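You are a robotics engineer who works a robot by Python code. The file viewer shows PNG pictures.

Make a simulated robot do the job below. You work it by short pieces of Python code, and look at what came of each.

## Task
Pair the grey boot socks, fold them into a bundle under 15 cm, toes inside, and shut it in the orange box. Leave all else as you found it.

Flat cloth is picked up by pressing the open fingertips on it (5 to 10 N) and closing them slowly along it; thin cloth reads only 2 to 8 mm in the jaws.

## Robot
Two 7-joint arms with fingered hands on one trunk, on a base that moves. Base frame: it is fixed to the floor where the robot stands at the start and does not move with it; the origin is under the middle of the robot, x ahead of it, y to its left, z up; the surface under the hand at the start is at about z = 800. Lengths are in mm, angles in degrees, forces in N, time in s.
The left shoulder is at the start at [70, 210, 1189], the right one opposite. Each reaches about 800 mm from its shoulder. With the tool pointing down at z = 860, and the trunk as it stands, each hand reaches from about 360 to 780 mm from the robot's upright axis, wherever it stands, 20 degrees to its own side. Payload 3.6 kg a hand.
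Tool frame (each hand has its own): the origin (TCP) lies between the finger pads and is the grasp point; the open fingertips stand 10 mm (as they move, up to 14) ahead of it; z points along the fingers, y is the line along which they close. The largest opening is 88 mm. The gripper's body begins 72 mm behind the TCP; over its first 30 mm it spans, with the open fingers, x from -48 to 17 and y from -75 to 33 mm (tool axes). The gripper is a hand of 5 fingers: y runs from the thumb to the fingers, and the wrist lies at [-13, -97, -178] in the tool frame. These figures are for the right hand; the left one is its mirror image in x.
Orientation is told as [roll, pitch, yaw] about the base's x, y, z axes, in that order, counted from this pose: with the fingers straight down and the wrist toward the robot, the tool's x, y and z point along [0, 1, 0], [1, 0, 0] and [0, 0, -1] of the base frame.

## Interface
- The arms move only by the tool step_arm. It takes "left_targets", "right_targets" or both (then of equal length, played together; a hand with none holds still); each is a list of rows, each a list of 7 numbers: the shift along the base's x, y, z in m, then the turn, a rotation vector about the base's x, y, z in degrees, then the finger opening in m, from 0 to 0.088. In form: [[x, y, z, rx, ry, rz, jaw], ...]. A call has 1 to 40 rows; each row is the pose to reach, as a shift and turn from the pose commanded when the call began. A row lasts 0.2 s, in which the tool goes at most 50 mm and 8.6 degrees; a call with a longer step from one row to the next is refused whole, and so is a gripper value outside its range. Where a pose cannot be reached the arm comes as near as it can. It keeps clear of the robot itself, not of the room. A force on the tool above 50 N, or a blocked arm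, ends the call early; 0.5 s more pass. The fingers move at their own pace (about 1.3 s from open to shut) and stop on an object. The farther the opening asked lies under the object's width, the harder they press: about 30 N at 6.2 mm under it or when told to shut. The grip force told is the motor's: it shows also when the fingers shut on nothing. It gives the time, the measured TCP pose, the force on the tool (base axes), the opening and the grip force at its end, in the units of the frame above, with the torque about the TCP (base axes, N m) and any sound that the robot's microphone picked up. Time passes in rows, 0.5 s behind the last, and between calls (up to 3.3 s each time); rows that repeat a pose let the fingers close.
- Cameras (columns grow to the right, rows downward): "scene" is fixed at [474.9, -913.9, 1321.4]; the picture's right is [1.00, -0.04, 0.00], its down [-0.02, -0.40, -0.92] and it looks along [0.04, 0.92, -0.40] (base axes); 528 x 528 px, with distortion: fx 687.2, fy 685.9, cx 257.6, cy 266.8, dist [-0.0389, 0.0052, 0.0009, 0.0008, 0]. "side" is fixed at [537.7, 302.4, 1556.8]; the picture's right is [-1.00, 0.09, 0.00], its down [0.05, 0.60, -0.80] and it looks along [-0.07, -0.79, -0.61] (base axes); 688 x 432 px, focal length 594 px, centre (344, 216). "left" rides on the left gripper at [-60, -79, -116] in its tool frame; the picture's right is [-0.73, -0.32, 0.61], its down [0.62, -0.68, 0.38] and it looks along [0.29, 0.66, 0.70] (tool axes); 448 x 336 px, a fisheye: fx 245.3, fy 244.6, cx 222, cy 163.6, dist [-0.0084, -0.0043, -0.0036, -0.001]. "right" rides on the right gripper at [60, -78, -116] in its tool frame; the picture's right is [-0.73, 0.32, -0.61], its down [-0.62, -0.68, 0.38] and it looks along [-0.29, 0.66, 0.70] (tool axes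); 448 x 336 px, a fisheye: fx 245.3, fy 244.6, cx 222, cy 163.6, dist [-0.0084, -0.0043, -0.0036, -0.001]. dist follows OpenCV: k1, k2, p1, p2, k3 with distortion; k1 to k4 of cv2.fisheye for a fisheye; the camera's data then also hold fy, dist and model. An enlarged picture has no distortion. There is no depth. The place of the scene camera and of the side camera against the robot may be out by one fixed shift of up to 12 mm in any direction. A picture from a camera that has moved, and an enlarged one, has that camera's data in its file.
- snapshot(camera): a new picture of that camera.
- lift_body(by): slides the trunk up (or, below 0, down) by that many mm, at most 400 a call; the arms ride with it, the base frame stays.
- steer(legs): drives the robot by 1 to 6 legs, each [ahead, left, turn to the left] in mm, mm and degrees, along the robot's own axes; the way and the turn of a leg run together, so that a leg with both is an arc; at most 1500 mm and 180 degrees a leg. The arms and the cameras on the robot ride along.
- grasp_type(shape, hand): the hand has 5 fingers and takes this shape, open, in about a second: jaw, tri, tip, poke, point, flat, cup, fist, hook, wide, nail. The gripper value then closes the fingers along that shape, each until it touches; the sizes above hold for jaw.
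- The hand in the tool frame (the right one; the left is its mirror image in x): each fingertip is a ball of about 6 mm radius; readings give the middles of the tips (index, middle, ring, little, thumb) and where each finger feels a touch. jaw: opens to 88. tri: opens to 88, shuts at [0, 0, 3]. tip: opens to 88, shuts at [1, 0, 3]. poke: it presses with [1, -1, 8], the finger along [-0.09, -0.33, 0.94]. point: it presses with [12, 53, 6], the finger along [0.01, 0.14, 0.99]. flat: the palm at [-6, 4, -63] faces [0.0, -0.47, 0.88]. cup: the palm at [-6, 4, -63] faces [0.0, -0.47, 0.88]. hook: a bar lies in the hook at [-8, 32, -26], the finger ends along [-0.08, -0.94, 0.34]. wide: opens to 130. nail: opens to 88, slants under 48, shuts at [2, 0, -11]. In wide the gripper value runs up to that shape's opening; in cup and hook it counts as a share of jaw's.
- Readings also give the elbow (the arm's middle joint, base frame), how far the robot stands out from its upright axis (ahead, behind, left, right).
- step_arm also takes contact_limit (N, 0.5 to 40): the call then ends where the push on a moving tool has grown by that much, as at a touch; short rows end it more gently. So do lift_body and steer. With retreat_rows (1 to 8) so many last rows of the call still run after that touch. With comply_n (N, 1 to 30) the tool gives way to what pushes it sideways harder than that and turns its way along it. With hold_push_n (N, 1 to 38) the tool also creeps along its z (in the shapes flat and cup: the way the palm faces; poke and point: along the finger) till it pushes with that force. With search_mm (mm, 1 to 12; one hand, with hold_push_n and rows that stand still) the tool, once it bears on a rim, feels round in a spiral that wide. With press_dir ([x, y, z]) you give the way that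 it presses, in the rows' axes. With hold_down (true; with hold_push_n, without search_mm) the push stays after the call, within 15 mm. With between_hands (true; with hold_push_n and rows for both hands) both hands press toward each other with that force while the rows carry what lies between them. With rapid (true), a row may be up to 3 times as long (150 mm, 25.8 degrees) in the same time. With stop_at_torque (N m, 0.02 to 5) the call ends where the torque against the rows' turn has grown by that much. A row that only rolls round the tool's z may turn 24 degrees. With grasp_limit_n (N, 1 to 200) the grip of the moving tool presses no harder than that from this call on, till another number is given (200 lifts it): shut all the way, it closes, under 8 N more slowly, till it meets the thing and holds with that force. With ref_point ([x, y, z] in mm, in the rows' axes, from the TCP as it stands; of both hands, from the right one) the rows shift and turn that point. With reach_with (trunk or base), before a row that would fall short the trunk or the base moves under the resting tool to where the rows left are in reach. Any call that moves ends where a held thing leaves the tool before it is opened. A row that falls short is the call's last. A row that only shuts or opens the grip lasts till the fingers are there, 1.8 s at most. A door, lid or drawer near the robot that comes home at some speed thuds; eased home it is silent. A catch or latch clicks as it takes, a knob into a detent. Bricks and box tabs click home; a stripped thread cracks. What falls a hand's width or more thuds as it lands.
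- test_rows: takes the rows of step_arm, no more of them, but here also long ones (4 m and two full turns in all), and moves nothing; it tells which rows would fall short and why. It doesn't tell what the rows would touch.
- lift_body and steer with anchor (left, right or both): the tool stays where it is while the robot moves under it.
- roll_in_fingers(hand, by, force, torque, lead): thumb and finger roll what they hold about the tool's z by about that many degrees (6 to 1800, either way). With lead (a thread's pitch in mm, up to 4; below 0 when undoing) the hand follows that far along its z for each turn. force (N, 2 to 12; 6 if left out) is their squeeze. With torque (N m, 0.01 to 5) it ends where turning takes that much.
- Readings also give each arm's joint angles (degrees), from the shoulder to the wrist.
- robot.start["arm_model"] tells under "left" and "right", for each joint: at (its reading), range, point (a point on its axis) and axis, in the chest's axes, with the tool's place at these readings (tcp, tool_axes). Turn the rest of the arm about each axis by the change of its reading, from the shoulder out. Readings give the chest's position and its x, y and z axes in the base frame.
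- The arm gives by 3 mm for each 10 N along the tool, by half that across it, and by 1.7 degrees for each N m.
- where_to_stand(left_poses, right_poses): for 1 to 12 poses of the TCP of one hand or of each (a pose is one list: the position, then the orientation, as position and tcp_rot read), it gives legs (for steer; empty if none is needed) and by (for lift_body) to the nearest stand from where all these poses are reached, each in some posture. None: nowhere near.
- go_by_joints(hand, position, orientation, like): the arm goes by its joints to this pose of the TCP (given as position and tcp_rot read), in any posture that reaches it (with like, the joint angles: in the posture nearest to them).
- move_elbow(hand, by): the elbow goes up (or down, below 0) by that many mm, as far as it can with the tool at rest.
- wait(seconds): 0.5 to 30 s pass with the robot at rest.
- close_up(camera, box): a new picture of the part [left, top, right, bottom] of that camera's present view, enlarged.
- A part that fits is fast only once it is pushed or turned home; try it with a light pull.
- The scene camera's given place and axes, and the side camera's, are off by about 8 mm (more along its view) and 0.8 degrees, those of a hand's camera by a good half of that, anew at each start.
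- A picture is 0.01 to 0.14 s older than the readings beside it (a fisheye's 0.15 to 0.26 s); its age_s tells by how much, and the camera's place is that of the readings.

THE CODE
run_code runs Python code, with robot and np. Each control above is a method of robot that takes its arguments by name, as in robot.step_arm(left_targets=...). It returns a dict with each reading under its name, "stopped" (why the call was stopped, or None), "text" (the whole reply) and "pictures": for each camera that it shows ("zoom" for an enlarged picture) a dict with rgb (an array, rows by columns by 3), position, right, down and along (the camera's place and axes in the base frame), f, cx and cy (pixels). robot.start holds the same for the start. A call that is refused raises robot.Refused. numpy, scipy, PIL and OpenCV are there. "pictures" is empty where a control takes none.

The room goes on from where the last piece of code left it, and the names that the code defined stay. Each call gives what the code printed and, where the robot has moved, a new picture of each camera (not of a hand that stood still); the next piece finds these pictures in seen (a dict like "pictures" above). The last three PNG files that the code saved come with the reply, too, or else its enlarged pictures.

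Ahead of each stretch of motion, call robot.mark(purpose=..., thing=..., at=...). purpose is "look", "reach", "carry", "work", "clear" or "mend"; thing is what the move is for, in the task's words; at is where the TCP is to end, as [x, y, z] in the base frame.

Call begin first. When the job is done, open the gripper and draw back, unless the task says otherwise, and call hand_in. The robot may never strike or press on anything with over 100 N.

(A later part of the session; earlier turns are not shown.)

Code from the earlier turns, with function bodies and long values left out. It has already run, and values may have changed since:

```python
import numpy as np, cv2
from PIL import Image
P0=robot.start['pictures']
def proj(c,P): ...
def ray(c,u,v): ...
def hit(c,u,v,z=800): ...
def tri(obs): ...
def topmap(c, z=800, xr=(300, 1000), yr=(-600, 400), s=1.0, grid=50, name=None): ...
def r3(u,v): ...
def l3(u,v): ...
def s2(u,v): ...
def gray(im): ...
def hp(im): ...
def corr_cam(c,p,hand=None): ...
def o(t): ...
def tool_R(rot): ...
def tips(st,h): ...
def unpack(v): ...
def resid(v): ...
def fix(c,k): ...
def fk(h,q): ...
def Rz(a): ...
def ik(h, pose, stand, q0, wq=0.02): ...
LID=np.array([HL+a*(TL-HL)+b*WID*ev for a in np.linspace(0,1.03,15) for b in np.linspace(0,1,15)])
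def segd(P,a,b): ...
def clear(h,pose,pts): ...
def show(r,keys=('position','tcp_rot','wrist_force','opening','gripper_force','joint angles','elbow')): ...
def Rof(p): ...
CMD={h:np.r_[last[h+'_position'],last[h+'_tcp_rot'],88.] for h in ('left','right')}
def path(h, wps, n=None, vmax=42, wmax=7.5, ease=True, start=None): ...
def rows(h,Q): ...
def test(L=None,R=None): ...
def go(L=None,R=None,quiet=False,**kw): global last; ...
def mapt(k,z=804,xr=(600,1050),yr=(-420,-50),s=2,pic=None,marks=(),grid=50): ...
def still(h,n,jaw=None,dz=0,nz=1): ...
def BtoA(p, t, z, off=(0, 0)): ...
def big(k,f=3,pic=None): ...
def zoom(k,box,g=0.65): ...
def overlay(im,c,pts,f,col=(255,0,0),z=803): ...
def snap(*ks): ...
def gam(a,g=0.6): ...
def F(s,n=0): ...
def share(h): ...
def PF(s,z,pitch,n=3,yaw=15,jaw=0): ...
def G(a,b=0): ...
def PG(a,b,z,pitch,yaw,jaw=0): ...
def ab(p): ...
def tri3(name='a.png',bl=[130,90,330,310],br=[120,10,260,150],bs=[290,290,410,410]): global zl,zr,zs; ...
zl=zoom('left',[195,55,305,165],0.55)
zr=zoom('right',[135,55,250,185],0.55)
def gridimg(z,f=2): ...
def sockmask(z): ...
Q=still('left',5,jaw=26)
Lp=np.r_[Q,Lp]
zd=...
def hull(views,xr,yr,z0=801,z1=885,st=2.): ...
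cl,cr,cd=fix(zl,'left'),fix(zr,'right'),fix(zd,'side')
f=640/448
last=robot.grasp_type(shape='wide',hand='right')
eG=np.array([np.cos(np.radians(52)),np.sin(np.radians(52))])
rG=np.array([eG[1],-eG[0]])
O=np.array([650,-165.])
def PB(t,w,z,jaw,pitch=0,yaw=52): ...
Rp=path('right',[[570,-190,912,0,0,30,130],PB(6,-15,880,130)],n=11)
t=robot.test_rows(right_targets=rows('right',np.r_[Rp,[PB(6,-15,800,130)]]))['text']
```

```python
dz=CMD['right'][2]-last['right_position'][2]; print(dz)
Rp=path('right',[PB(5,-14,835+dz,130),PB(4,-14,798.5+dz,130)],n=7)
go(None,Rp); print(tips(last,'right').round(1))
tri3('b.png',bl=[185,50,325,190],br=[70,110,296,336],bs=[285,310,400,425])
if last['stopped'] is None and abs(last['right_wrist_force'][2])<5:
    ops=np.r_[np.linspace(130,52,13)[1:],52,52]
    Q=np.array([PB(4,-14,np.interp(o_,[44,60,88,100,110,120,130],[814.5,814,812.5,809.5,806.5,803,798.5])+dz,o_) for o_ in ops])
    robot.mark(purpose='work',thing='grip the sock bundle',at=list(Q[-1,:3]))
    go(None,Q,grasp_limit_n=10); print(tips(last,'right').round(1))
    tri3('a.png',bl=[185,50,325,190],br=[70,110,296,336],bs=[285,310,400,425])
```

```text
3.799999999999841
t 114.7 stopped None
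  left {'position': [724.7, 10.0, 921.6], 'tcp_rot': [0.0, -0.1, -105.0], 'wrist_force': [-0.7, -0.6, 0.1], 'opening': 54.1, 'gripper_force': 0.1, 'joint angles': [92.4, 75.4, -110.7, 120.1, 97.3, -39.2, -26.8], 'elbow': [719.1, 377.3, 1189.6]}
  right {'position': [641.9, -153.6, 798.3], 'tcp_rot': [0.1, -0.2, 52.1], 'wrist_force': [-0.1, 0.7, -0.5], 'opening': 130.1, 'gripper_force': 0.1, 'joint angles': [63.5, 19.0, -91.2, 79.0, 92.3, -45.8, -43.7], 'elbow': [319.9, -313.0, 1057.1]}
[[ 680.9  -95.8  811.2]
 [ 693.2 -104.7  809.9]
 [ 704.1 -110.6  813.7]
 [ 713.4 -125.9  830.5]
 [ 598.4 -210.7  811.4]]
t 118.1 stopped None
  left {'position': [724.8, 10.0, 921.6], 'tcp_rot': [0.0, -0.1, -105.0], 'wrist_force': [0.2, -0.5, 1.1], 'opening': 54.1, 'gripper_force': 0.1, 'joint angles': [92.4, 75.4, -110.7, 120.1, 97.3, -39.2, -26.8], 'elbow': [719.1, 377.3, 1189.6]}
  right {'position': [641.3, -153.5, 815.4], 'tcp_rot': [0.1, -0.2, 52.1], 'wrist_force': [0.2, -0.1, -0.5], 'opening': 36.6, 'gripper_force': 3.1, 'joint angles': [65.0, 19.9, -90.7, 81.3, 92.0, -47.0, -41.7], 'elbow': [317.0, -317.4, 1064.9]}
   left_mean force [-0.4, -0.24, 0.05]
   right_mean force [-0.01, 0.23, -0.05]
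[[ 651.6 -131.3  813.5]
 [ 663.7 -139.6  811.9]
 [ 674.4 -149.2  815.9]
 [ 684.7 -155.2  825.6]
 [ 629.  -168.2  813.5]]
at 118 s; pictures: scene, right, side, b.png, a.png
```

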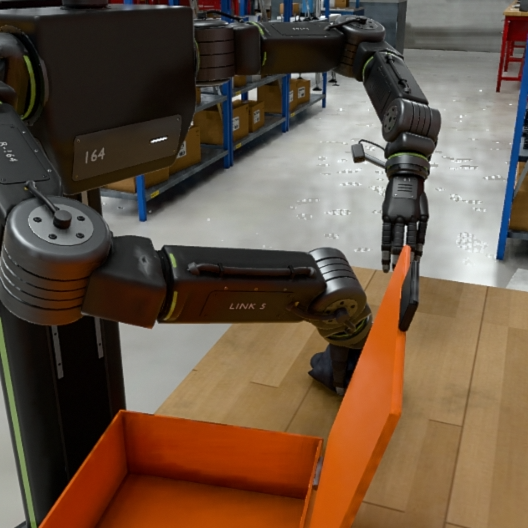

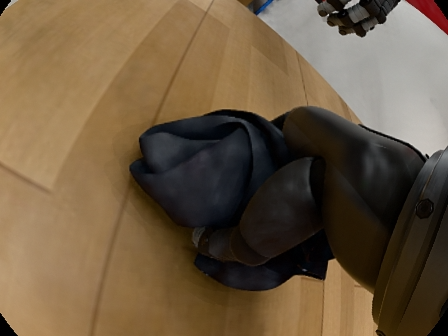

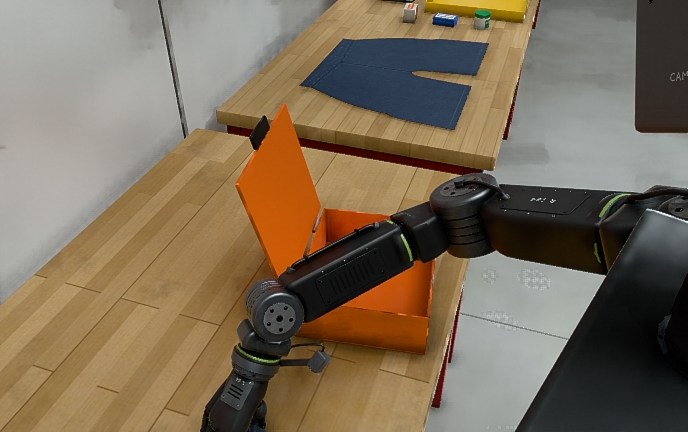

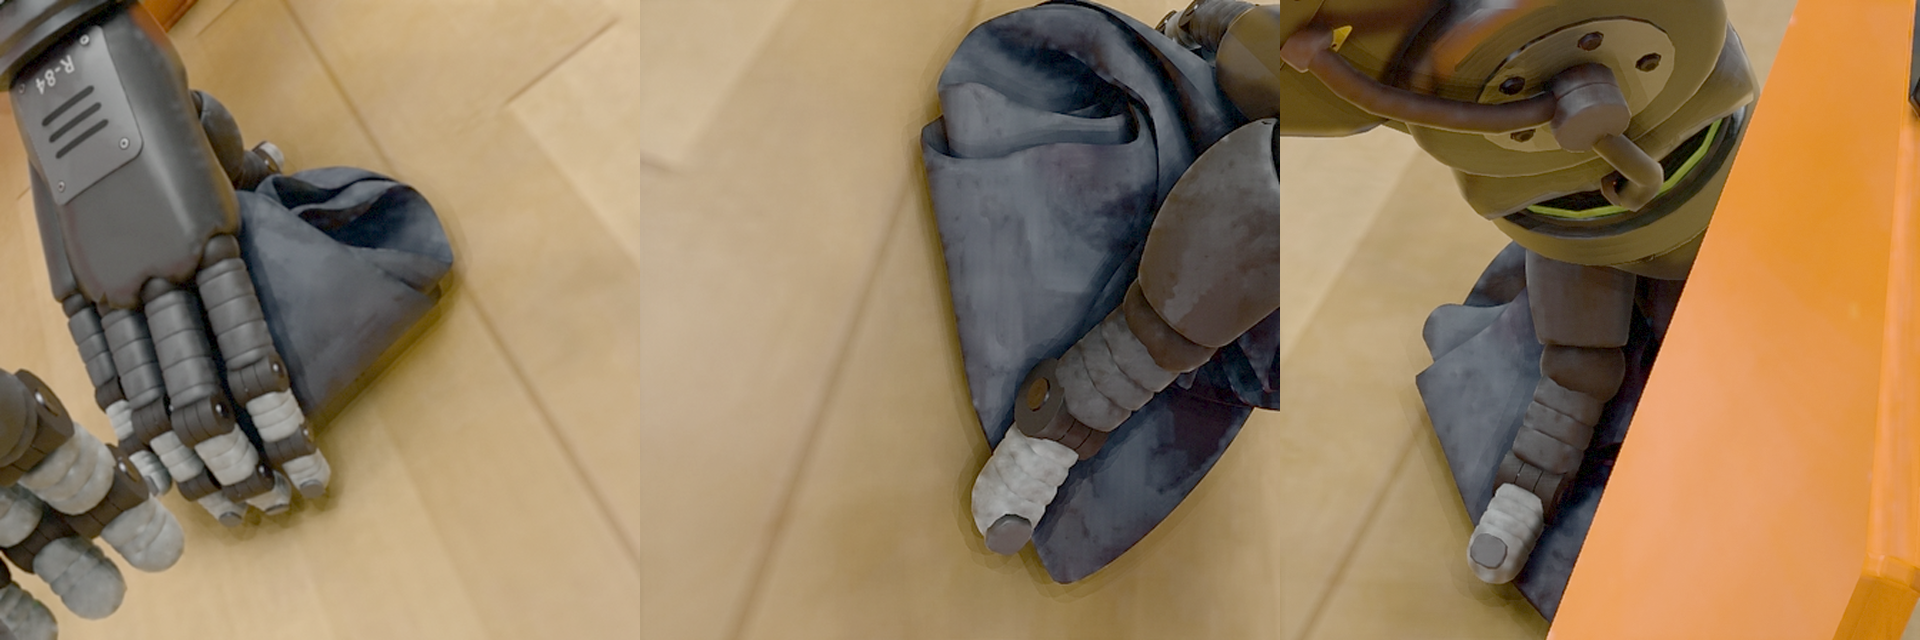

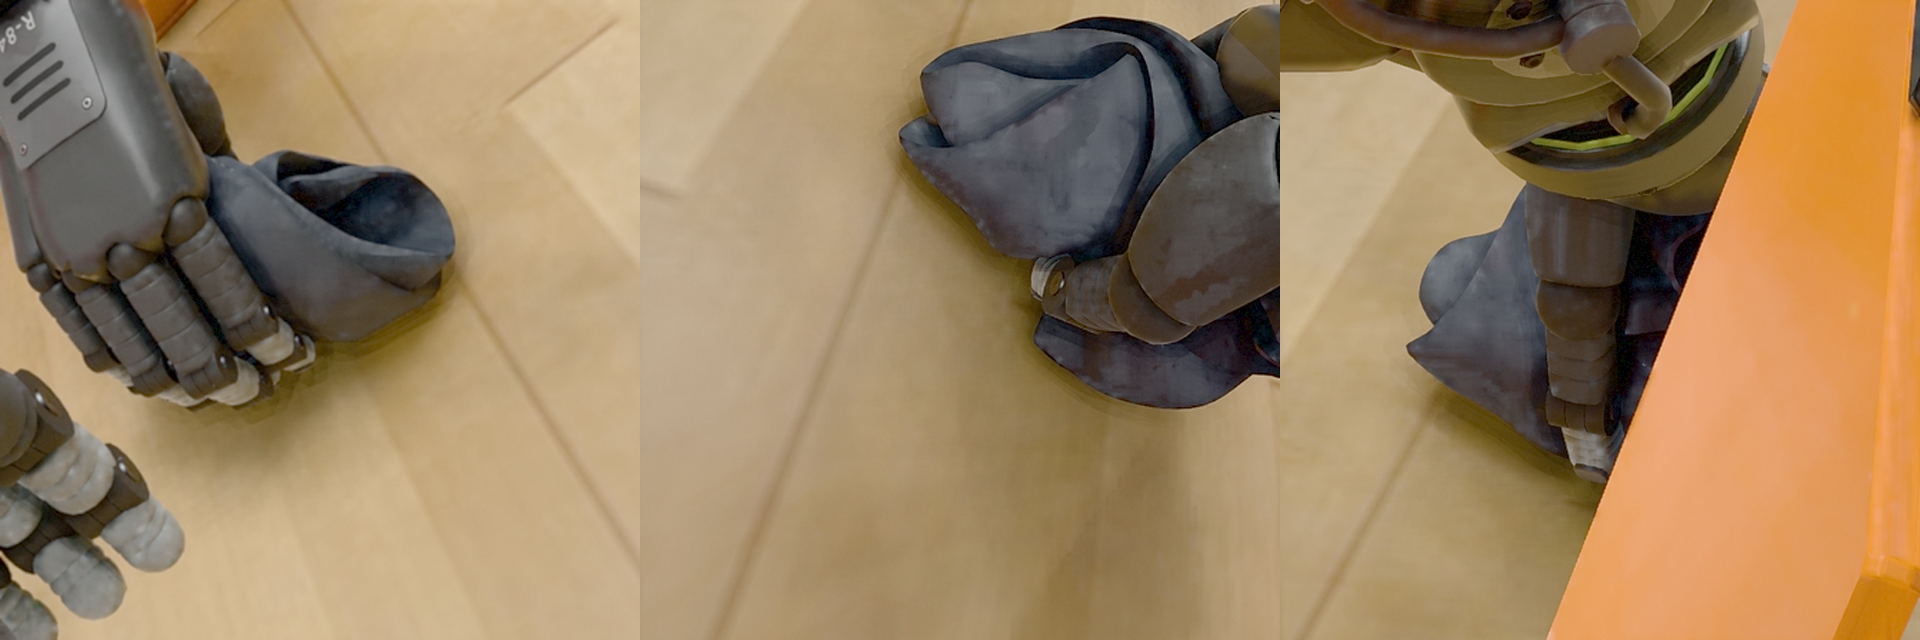

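```python
c=CMD['right'].copy(); j=c[6]
W=[[c[0]-3,c[1]-2,865,0,0,51,j],[585,-195,935,0,0,38,j],[490,-300,958,0,0,14,j],[448,-410,955,0,0,-6,j],[442,-440,935,0,0,-10,j]]
Rp=path('right',W,n=24)
t=robot.test_rows(right_targets=rows('right',np.r_[Rp,[[442,-440,825,0,0,-10,j]]]))['text']; print(t)
q=np.array(last['right_joint angles']); sd=(255.5,119.3,-41.8,last['chest position'][2])
for p in Rp[::3]:
    q,e1,e2,pts=ik('right',p,sd,q); print(p.round(),q.round(),round(e1,1),pts[3].round(),min(int(x) for k,x in clear('right',p,pts).items()), int(np.linalg.norm(LID-p[:3],axis=1).min()))
if t.startswith('every row'):
    robot.mark(purpose='carry',thing='sock bundle into the orange box',at=[442,-440,822])
    go(None,Rp[:6])
    zs=zoom('scene',[240,250,400,410],0.55); zl=zoom('left',[170,10,330,170],0.55)
    Image.fromarray(np.hstack([cv2.resize(z['show'],(800,800),interpolation=cv2.INTER_CUBIC) for z in (zl,zs)])).save('a.png')
    RpRest=Rp[6:]
```

```text
every row is in reach
right fingertips at the last pose, as now bent (base frame): [[466.0, -440.0, 819.0], [463.0, -453.0, 819.0], [458.0, -467.0, 822.0], [456.0, -480.0, 832.0], [421.0, -437.0, 820.0]]
[ 641. -153.  829.    0.    0.   52.   52.] [ 66.  20. -91.  83.  91. -47. -39.] 0.0 [ 321. -326. 1074.] 76 227
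[ 638. -156.  869.    0.    0.   51.   52.] [ 70.  23. -90.  89.  91. -50. -33.] 0.0 [ 316. -339. 1095.] 81 217
[ 609. -176.  916.    0.    0.   44.   52.] [ 74.  31. -88. 101.  88. -51. -20.] 0.0 [ 280. -365. 1121.] 92 190
[ 565. -213.  943.    0.    0.   33.   52.] [ 76.  43. -87. 113.  83. -51.  -8.] 0.0 [ 220. -385. 1138.] 101 155
[ 515. -265.  956.    0.    0.   21.   52.] [ 76.  57. -86. 120.  80. -50.  -0.] 0.0 [ 148. -391. 1152.] 78 127
[ 479. -322.  958.    0.    0.    9.   52.] [ 76.  67. -85. 121.  79. -49.   3.] 0.0 [  96. -383. 1161.] 56 120
[ 456. -380.  957.    0.    0.   -1.   52.] [ 75.  72. -85. 117.  79. -47.   5.] 0.0 [  69. -376. 1167.] 65 125
[ 445. -422.  950.    0.    0.   -8.   52.] [ 75.  74. -85. 111.  80. -46.   5.] 0.0 [  62. -373. 1168.] 66 124
t 120.3 stopped None
  left {'position': [724.8, 9.9, 921.5], 'tcp_rot': [0.0, -0.1, -105.0], 'wrist_force': [0.2, 0.1, -1.0], 'opening': 54.1, 'gripper_force': 0.0, 'joint angles': [92.3, 75.3, -110.7, 120.0, 97.4, -39.2, -26.9], 'elbow': [719.1, 377.3, 1189.6]}
  right {'position': [623.7, -166.5, 897.1], 'tcp_rot': [0.0, 0.0, 47.2], 'wrist_force': [0.4, 0.6, 0.0], 'opening': 26.5, 'gripper_force': 0.3, 'joint angles': [73.2, 27.8, -89.1, 96.0, 90.0, -50.3, -26.5], 'elbow': [290.6, -350.1, 1112.4]}
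at 121 s; pictures: scene, right, side, a.png
```

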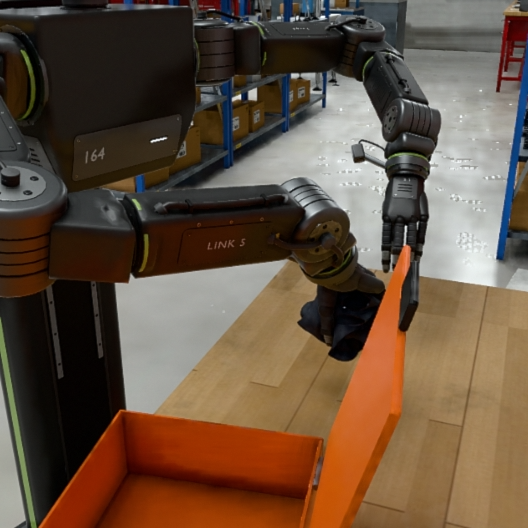

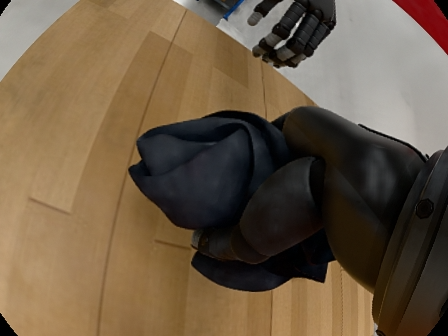

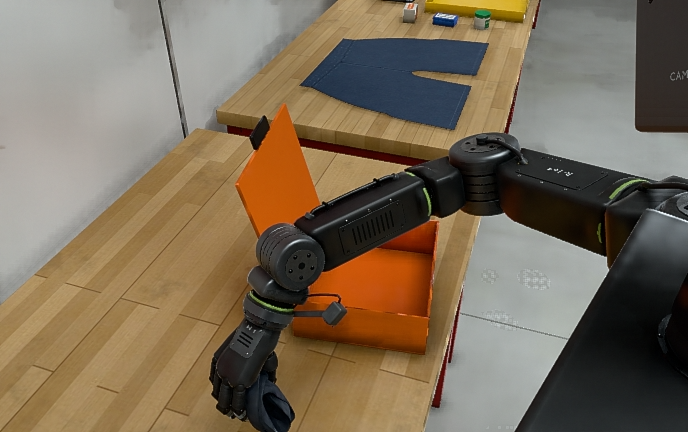

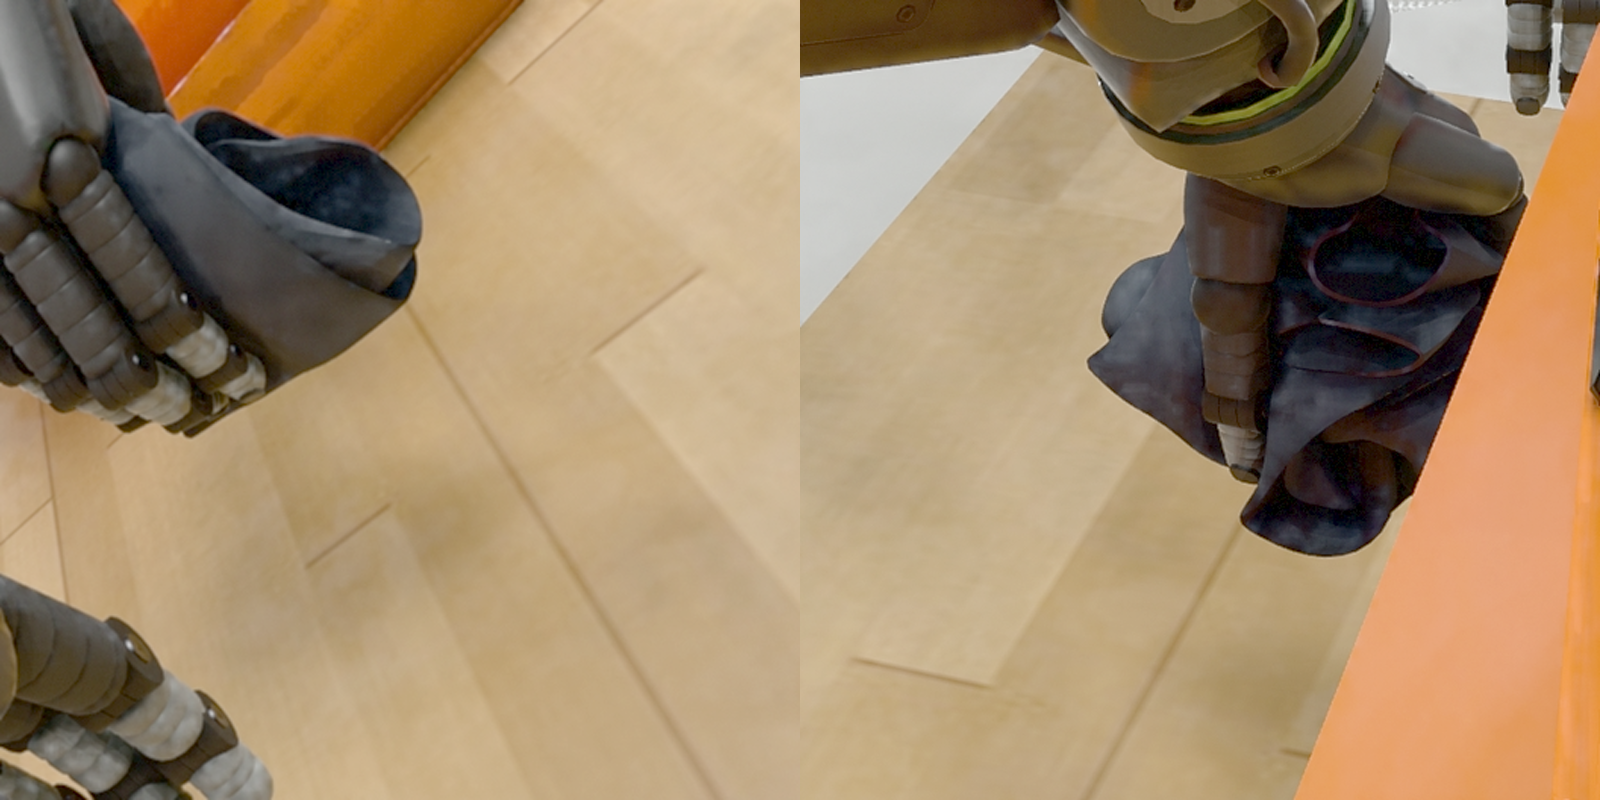

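```python
go(None,RpRest); print(last['right_fingertips'])
c=fix(P0['scene'],'scene'); u,v=proj(c,np.array(last['right_position'])+[0,-20,10]); print(u,v)
zs=zoom('scene',[int(u-80),int(min(v-80,368)),int(u+80),int(min(v+80,528))],0.45)
c=fix(P0['side'],'side'); u,v=proj(c,np.array(last['right_position'])+[0,0,10])
zd=zoom('side',[int(u-75),int(v-50),int(u+75),int(v+50)],0.5)
Image.fromarray(cv2.resize(zs['show'],None,fx=2,fy=2,interpolation=cv2.INTER_CUBIC)).save('a.png'); Image.fromarray(cv2.resize(zd['show'],None,fx=1.5,fy=1.5,interpolation=cv2.INTER_CUBIC)).save('b.png')
```

```text
t 125.8 stopped None
  left {'position': [724.0, 9.2, 921.9], 'tcp_rot': [0.0, 0.0, -105.0], 'wrist_force': [-0.5, 0.0, -0.6], 'opening': 54.1, 'gripper_force': 0.1, 'joint angles': [92.1, 75.2, -110.9, 119.8, 97.3, -38.9, -27.0], 'elbow': [719.3, 374.1, 1191.8]}
  right {'position': [442.4, -441.6, 931.6], 'tcp_rot': [0.1, -0.1, -10.0], 'wrist_force': [-0.2, -0.3, -0.5], 'opening': 25.9, 'gripper_force': 0.9, 'joint angles': [72.8, 73.0, -85.2, 107.0, 79.3, -43.2, 4.0], 'elbow': [63.2, -372.6, 1163.4]}
[[4.6, 18.8, 3.0], [-9.0, 17.1, 4.3], [-23.5, 14.7, 1.5], [-35.8, 15.1, -10.0], [0.3, -21.3, 3.4]]
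181.88441261182584 465.2345653081228
at 126 s; pictures: scene, right, side, a.png, b.png
```

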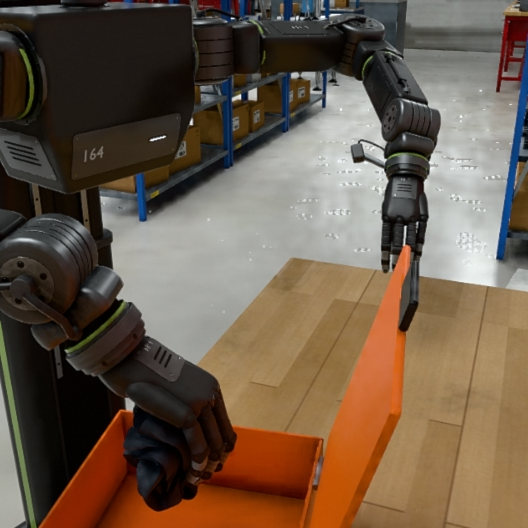

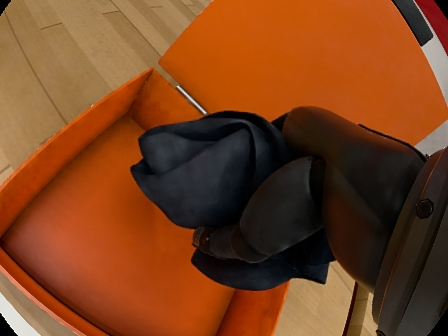

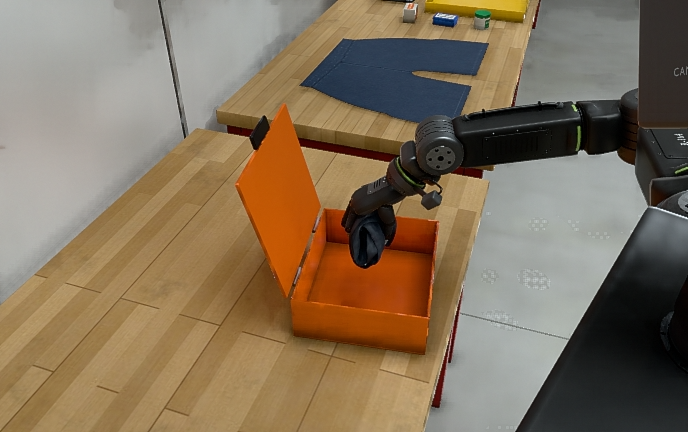

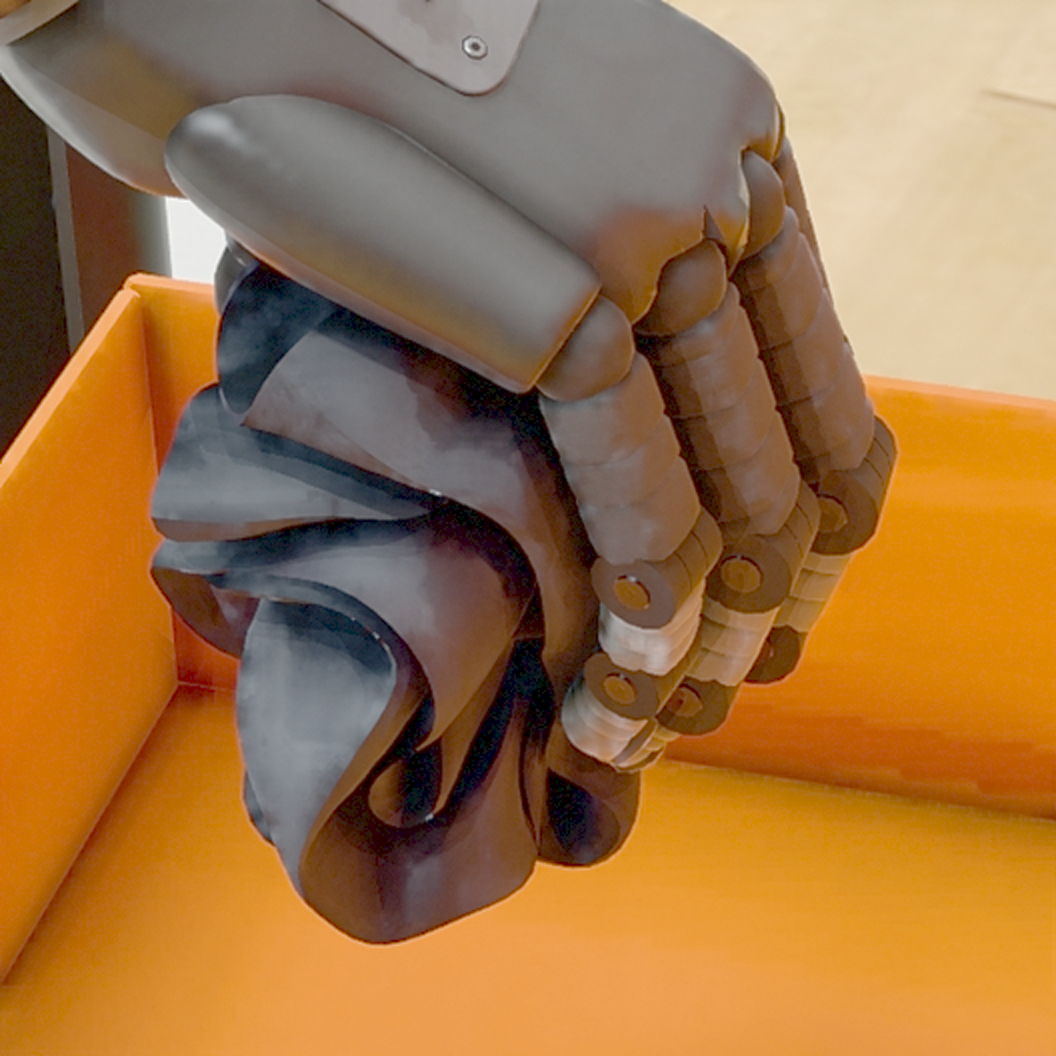

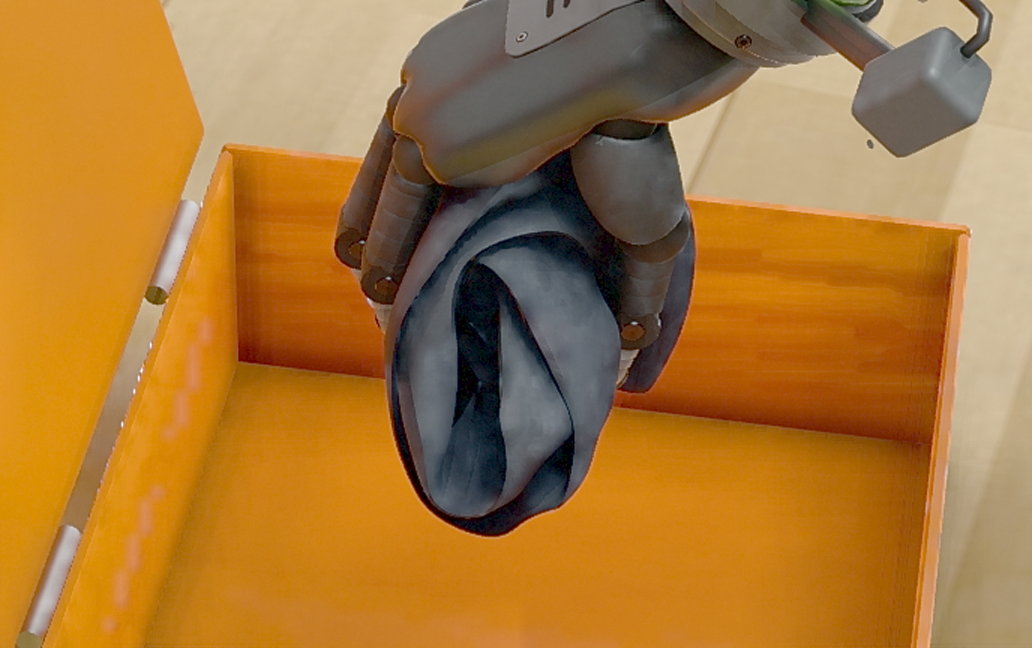

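```python
dz=CMD['right'][2]-last['right_position'][2]; j=CMD['right'][6]
Rp=path('right',[[440,-441,860,0,0,-12,j],[439,-442,821+dz,0,0,-13,j]],n=8)
go(None,Rp)
if last['stopped'] is None and last['right_wrist_force'][2]<6:
    robot.mark(purpose='clear',thing='sock bundle in the orange box',at=[430,-440,940])
    ops=np.linspace(j,130,11)[1:]
    Q=np.array([[439,-442,821+dz,0,0,-13,o_] for o_ in np.r_[ops,130]])
    Rp=path('right',[[438,-443,870,0,0,-13,130],[430,-470,945,0,0,-13,130]],start=Q[-1],n=9)
    go(None,np.r_[Q,Rp],grasp_limit_n=200)
    pp=snap('right')
    c=fix(pp['right'],'right'); u,v=proj(c,[439,-450,825]); print(u,v)
    zr=zoom('right',[int(u-95),int(min(v-95,146)),int(u+95),int(min(v+95,336))],0.55)
    c=fix(P0['side'],'side'); u,v=proj(c,[439,-450,830]); zd=zoom('side',[int(u-75),int(v-48),int(u+75),int(v+48)],0.5)
    zs=zoom('scene',[110,410,290,528],0.5)
    Image.fromarray(cv2.resize(zr['show'],None,fx=2,fy=2,interpolation=cv2.INTER_CUBIC)).save('a.png'); Image.fromarray(cv2.resize(zd['show'],None,fx=1.5,fy=1.5,interpolation=cv2.INTER_CUBIC)).save('b.png'); Image.fromarray(cv2.resize(zs['show'],None,fx=1.5,fy=1.5,interpolation=cv2.INTER_CUBIC)).save('c.png')
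```

```text
t 128.4 stopped None
  left {'position': [724.2, 9.3, 921.8], 'tcp_rot': [0.0, 0.0, -105.0], 'wrist_force': [0.2, 0.1, 0.6], 'opening': 54.1, 'gripper_force': 0.1, 'joint angles': [92.3, 75.3, -110.7, 120.0, 97.4, -39.2, -26.9], 'elbow': [718.1, 376.7, 1187.4]}
  right {'position': [439.2, -441.5, 823.3], 'tcp_rot': [0.2, -0.2, -13.0], 'wrist_force': [0.2, 0.5, 1.2], 'opening': 25.9, 'gripper_force': 0.9, 'joint angles': [63.8, 67.4, -92.5, 98.7, 67.5, -28.5, 11.4], 'elbow': [81.8, -369.9, 1128.0]}
t 136.4 stopped None
  left {'position': [724.0, 9.2, 921.9], 'tcp_rot': [0.0, 0.0, -105.0], 'wrist_force': [-0.1, -0.5, -0.2], 'opening': 54.1, 'gripper_force': 0.1, 'joint angles': [92.3, 75.3, -110.7, 119.9, 97.4, -39.2, -26.9], 'elbow': [718.1, 376.7, 1187.4]}
  right {'position': [430.2, -470.4, 942.7], 'tcp_rot': [0.1, -0.2, -13.0], 'wrist_force': [0.4, 0.5, 0.3], 'opening': 128.8, 'gripper_force': 0.1, 'joint angles': [74.1, 74.3, -84.2, 103.2, 83.3, -44.4, 0.6], 'elbow': [55.0, -370.5, 1169.3]}
129.43926651320874 221.27850758410443
at 136 s; pictures: scene, right, side, a.png, b.png, c.png
```

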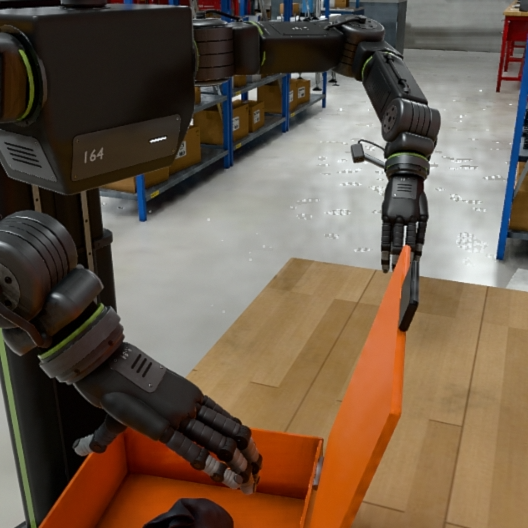

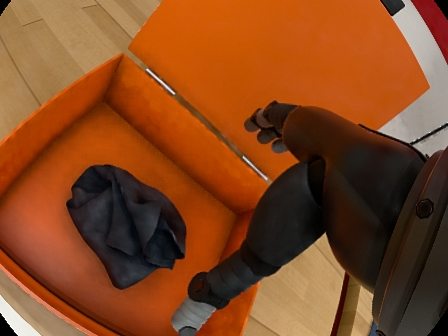

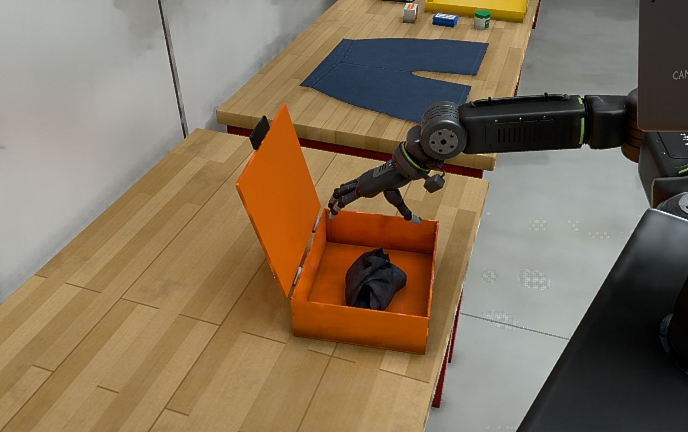

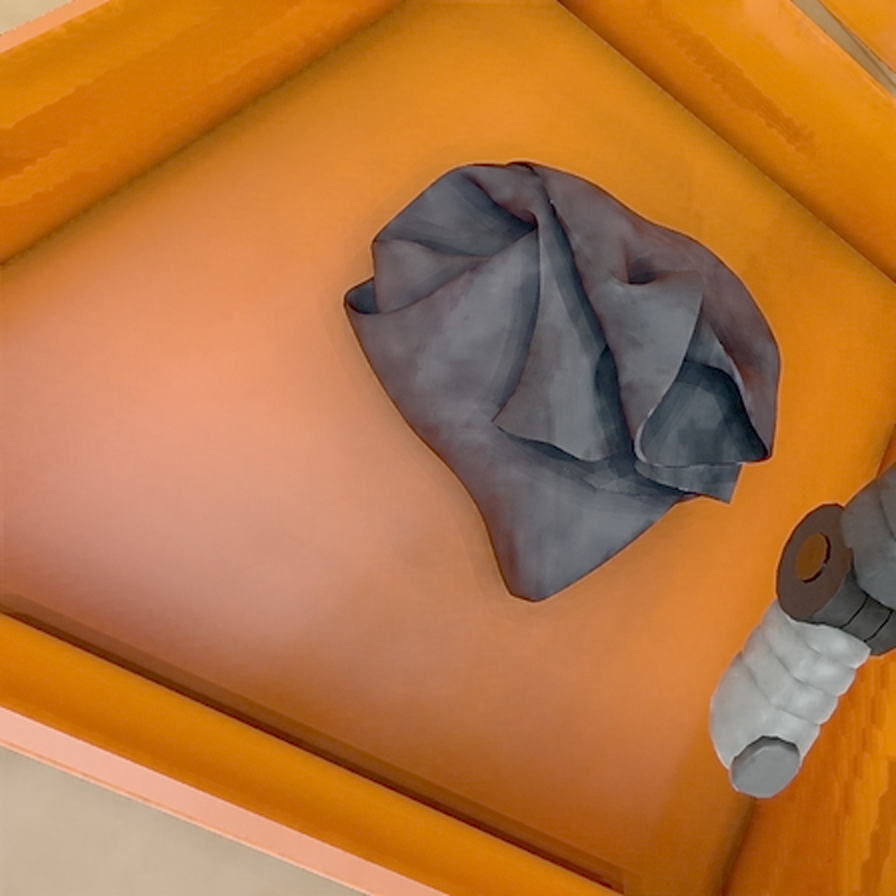

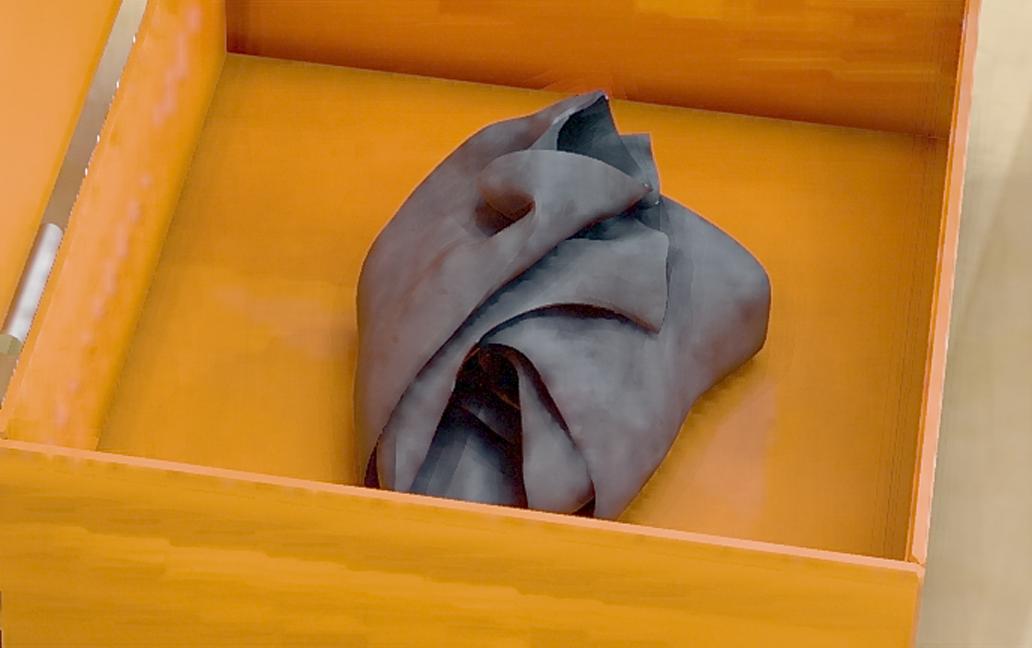

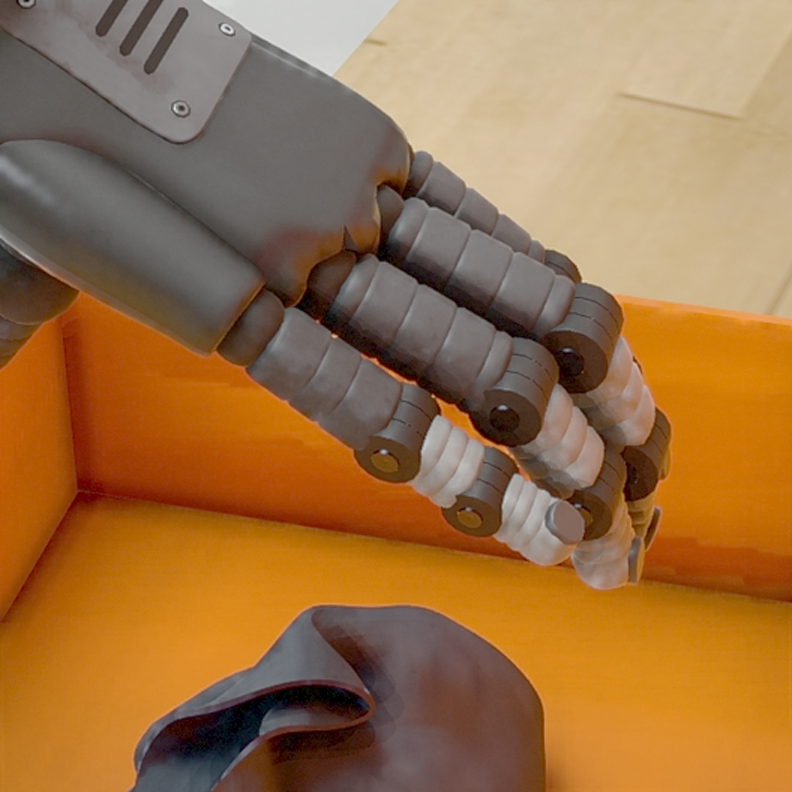

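```python
cr,cd,cs_=fix(zr,'right'),fix(zd,'side'),fix(zs,'scene')
B={}
for n,ob in {'heel':[(cr,530/2,600/2),(cd,768/1.5,320/1.5)],'B cuff in':[(cr,497/2,425/2),(cd,658/1.5,333/1.5)],'B cuff out':[(cr,730/2,502/2),(cd,648/1.5,134/1.5)],
             'A cuff out':[(cr,770/2,460/2),(cd,603/1.5,92/1.5)],'inner heel':[(cr,347/2,297/2),(cd,603/1.5,520/1.5)],'inner cuff':[(cr,520/2,163/2),(cd,372/1.5,485/1.5)],'spiral top':[(cr,535/2,222/2),(cd,483/1.5,345/1.5)]}.items():
    p,e=tri(ob); B[n]=p; print(n,p,e)
def polymask(shape,poly,f):
    m=np.zeros(shape[:2],np.uint8); cv2.fillPoly(m,[np.round(np.array(poly)/f).astype(np.int32)],1); return m
def sil(z,seed):
    a=z['rgb'].astype(float); m=((a[...,2]>0.5*a[...,0])&(a.sum(2)<300)|(a.sum(2)<70)).astype(np.uint8)
    m=cv2.morphologyEx(m,cv2.MORPH_CLOSE,np.ones((3,3),np.uint8)); n,lab=cv2.connectedComponents(m); m=(lab==lab[seed[1],seed[0]]).astype(np.uint8)
    cs,_=cv2.findContours(m,cv2.RETR_EXTERNAL,cv2.CHAIN_APPROX_NONE); cv2.fillPoly(m,cs,1); return m
mr=polymask(zr['rgb'].shape,[(344,297),(372,276),(372,240),(410,198),(462,164),(525,160),(590,180),(645,220),(700,240),(750,285),(780,350),(775,458),(742,466),(733,504),(690,502),(620,552),(540,603),(508,594),(478,512),(440,460),(385,395)],2)
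md=polymask(zd['rgb'].shape,[(364,487),(353,400),(356,285),(372,240),(420,180),(480,125),(540,108),(603,89),(620,132),(651,133),(663,194),(720,225),(768,272),(770,330),(755,357),(695,402),(665,462),(618,520),(640,648),(340,648)],1.5)
ms=polymask(zs['rgb'].shape,[(130,792),(135,750),(165,715),(255,665),(290,620),(320,603),(420,605),(480,635),(535,680),(548,720),(548,792)],1.5)
xs=np.arange(340,540,1.5);ys=np.arange(-560,-340,1.5);zz=np.arange(806,890,1.5)
X,Y,Z=np.meshgrid(xs,ys,zz,indexing='ij'); Pv=np.stack([X,Y,Z],-1); occ=np.ones(X.shape,bool)
for c,m,strict in ((cr,mr,True),(cd,md,True),(cs_,ms,False)):
    m=cv2.dilate(m,np.ones((5,5),np.uint8))
    uv=np.round(proj(c,Pv)).astype(int); ins=(uv[...,0]>=0)&(uv[...,0]<m.shape[1])&(uv[...,1]>=0)&(uv[...,1]<m.shape[0])
    w=np.full(X.shape,not strict); w[ins]=m[uv[...,1][ins],uv[...,0][ins]]>0; occ&=w
Ph=Pv[occ]
from scipy.spatial import ConvexHull
from scipy.spatial.distance import pdist,squareform
for zmin in (806,815,825):
    Pq=Ph[Ph[:,2]>=zmin]; H2=Pq[ConvexHull(Pq[:,:2]).vertices]; D=squareform(pdist(H2[:,:2])); i,j=np.unravel_index(D.argmax(),D.shape)
    print('hull above',zmin,'longest',D.max().round(),H2[i],H2[j],'rect',np.round(cv2.minAreaRect(H2[:,:2].astype(np.float32))[1]),'top',Pq[:,2].max())
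for a in B: print(a,[int(np.linalg.norm(B[a]-B[b])) for b in B])
Image.fromarray(gam(mapt('right',z=820,xr=(340,540),yr=(-560,-340),s=4,pic={'right':zr}))).save('m.png')
```

```text
heel [ 371.  -460.4  816.9] [0.9 0.9]
B cuff in [ 405.6 -430.2  843.7] [0.6 0.6]
B cuff out [ 400.3 -491.4  857.8] [0.8 0.8]
A cuff out [ 411.6 -494.9  869.7] [0.3 0.3]
inner heel [ 426.7 -385.2  825.2] [2.4 2.4]
inner cuff [ 482.8 -406.3  821.8] [3.1 3.1]
spiral top [ 452.8 -415.5  857.8] [1.1 1.1]
hull above 806 longest 154.0 [ 427. -533.  806.] [ 469.  -384.5  806. ] rect [153. 111.] top 888.5
hull above 815 longest 148.0 [ 424. -527.  815.] [ 463.  -384.5  815. ] rect [146. 111.] top 888.5
hull above 825 longest 141.0 [ 421.  -521.   828.5] [ 463.  -386.   825.5] rect [136. 110.] top 888.5
heel [0, 53, 59, 75, 93, 124, 101]
B cuff in [53, 0, 63, 69, 53, 83, 51]
B cuff out [59, 63, 0, 16, 114, 123, 92]
A cuff out [75, 69, 16, 0, 119, 123, 90]
inner heel [93, 53, 114, 119, 0, 60, 51]
inner cuff [124, 83, 123, 123, 60, 0, 47]
spiral top [101, 51, 92, 90, 51, 47, 0]
at 136 s; pictures: m.png
```

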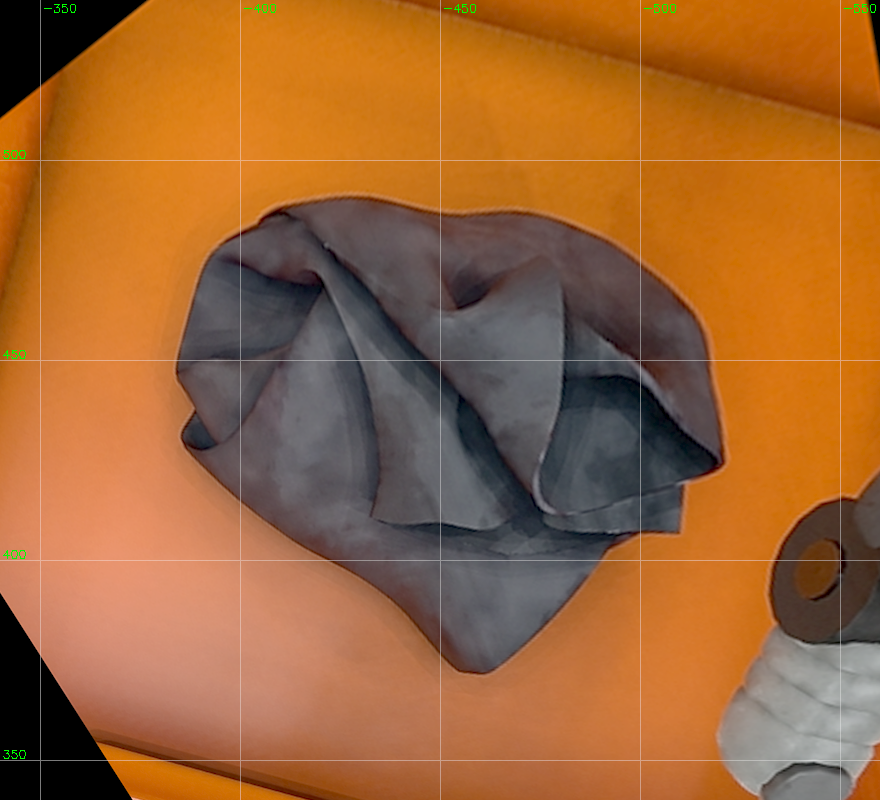

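```python
z_s=zoom('scene',[375,240,445,340],0.6); z_s2=zoom('scene',[295,425,355,500],0.7); z_d=zoom('side',[235,95,305,160],0.6); z_d2=zoom('side',[275,200,345,305],0.7); z_r=zoom('right',[100,35,290,195],0.7); z_r2=zoom('right',[340,0,448,100],0.6)
Image.fromarray(np.hstack([z_s['show'],z_s2['show']])).resize((1584,792),Image.BICUBIC).save('a.png')
Image.fromarray(np.hstack([z_d['show'],z_d2['show']])).save('b.png')
Image.fromarray(np.hstack([gridimg(z_r),gridimg(z_r2)])).save('c.png')
```

```text
at 136 s; pictures: a.png, b.png, c.png
```

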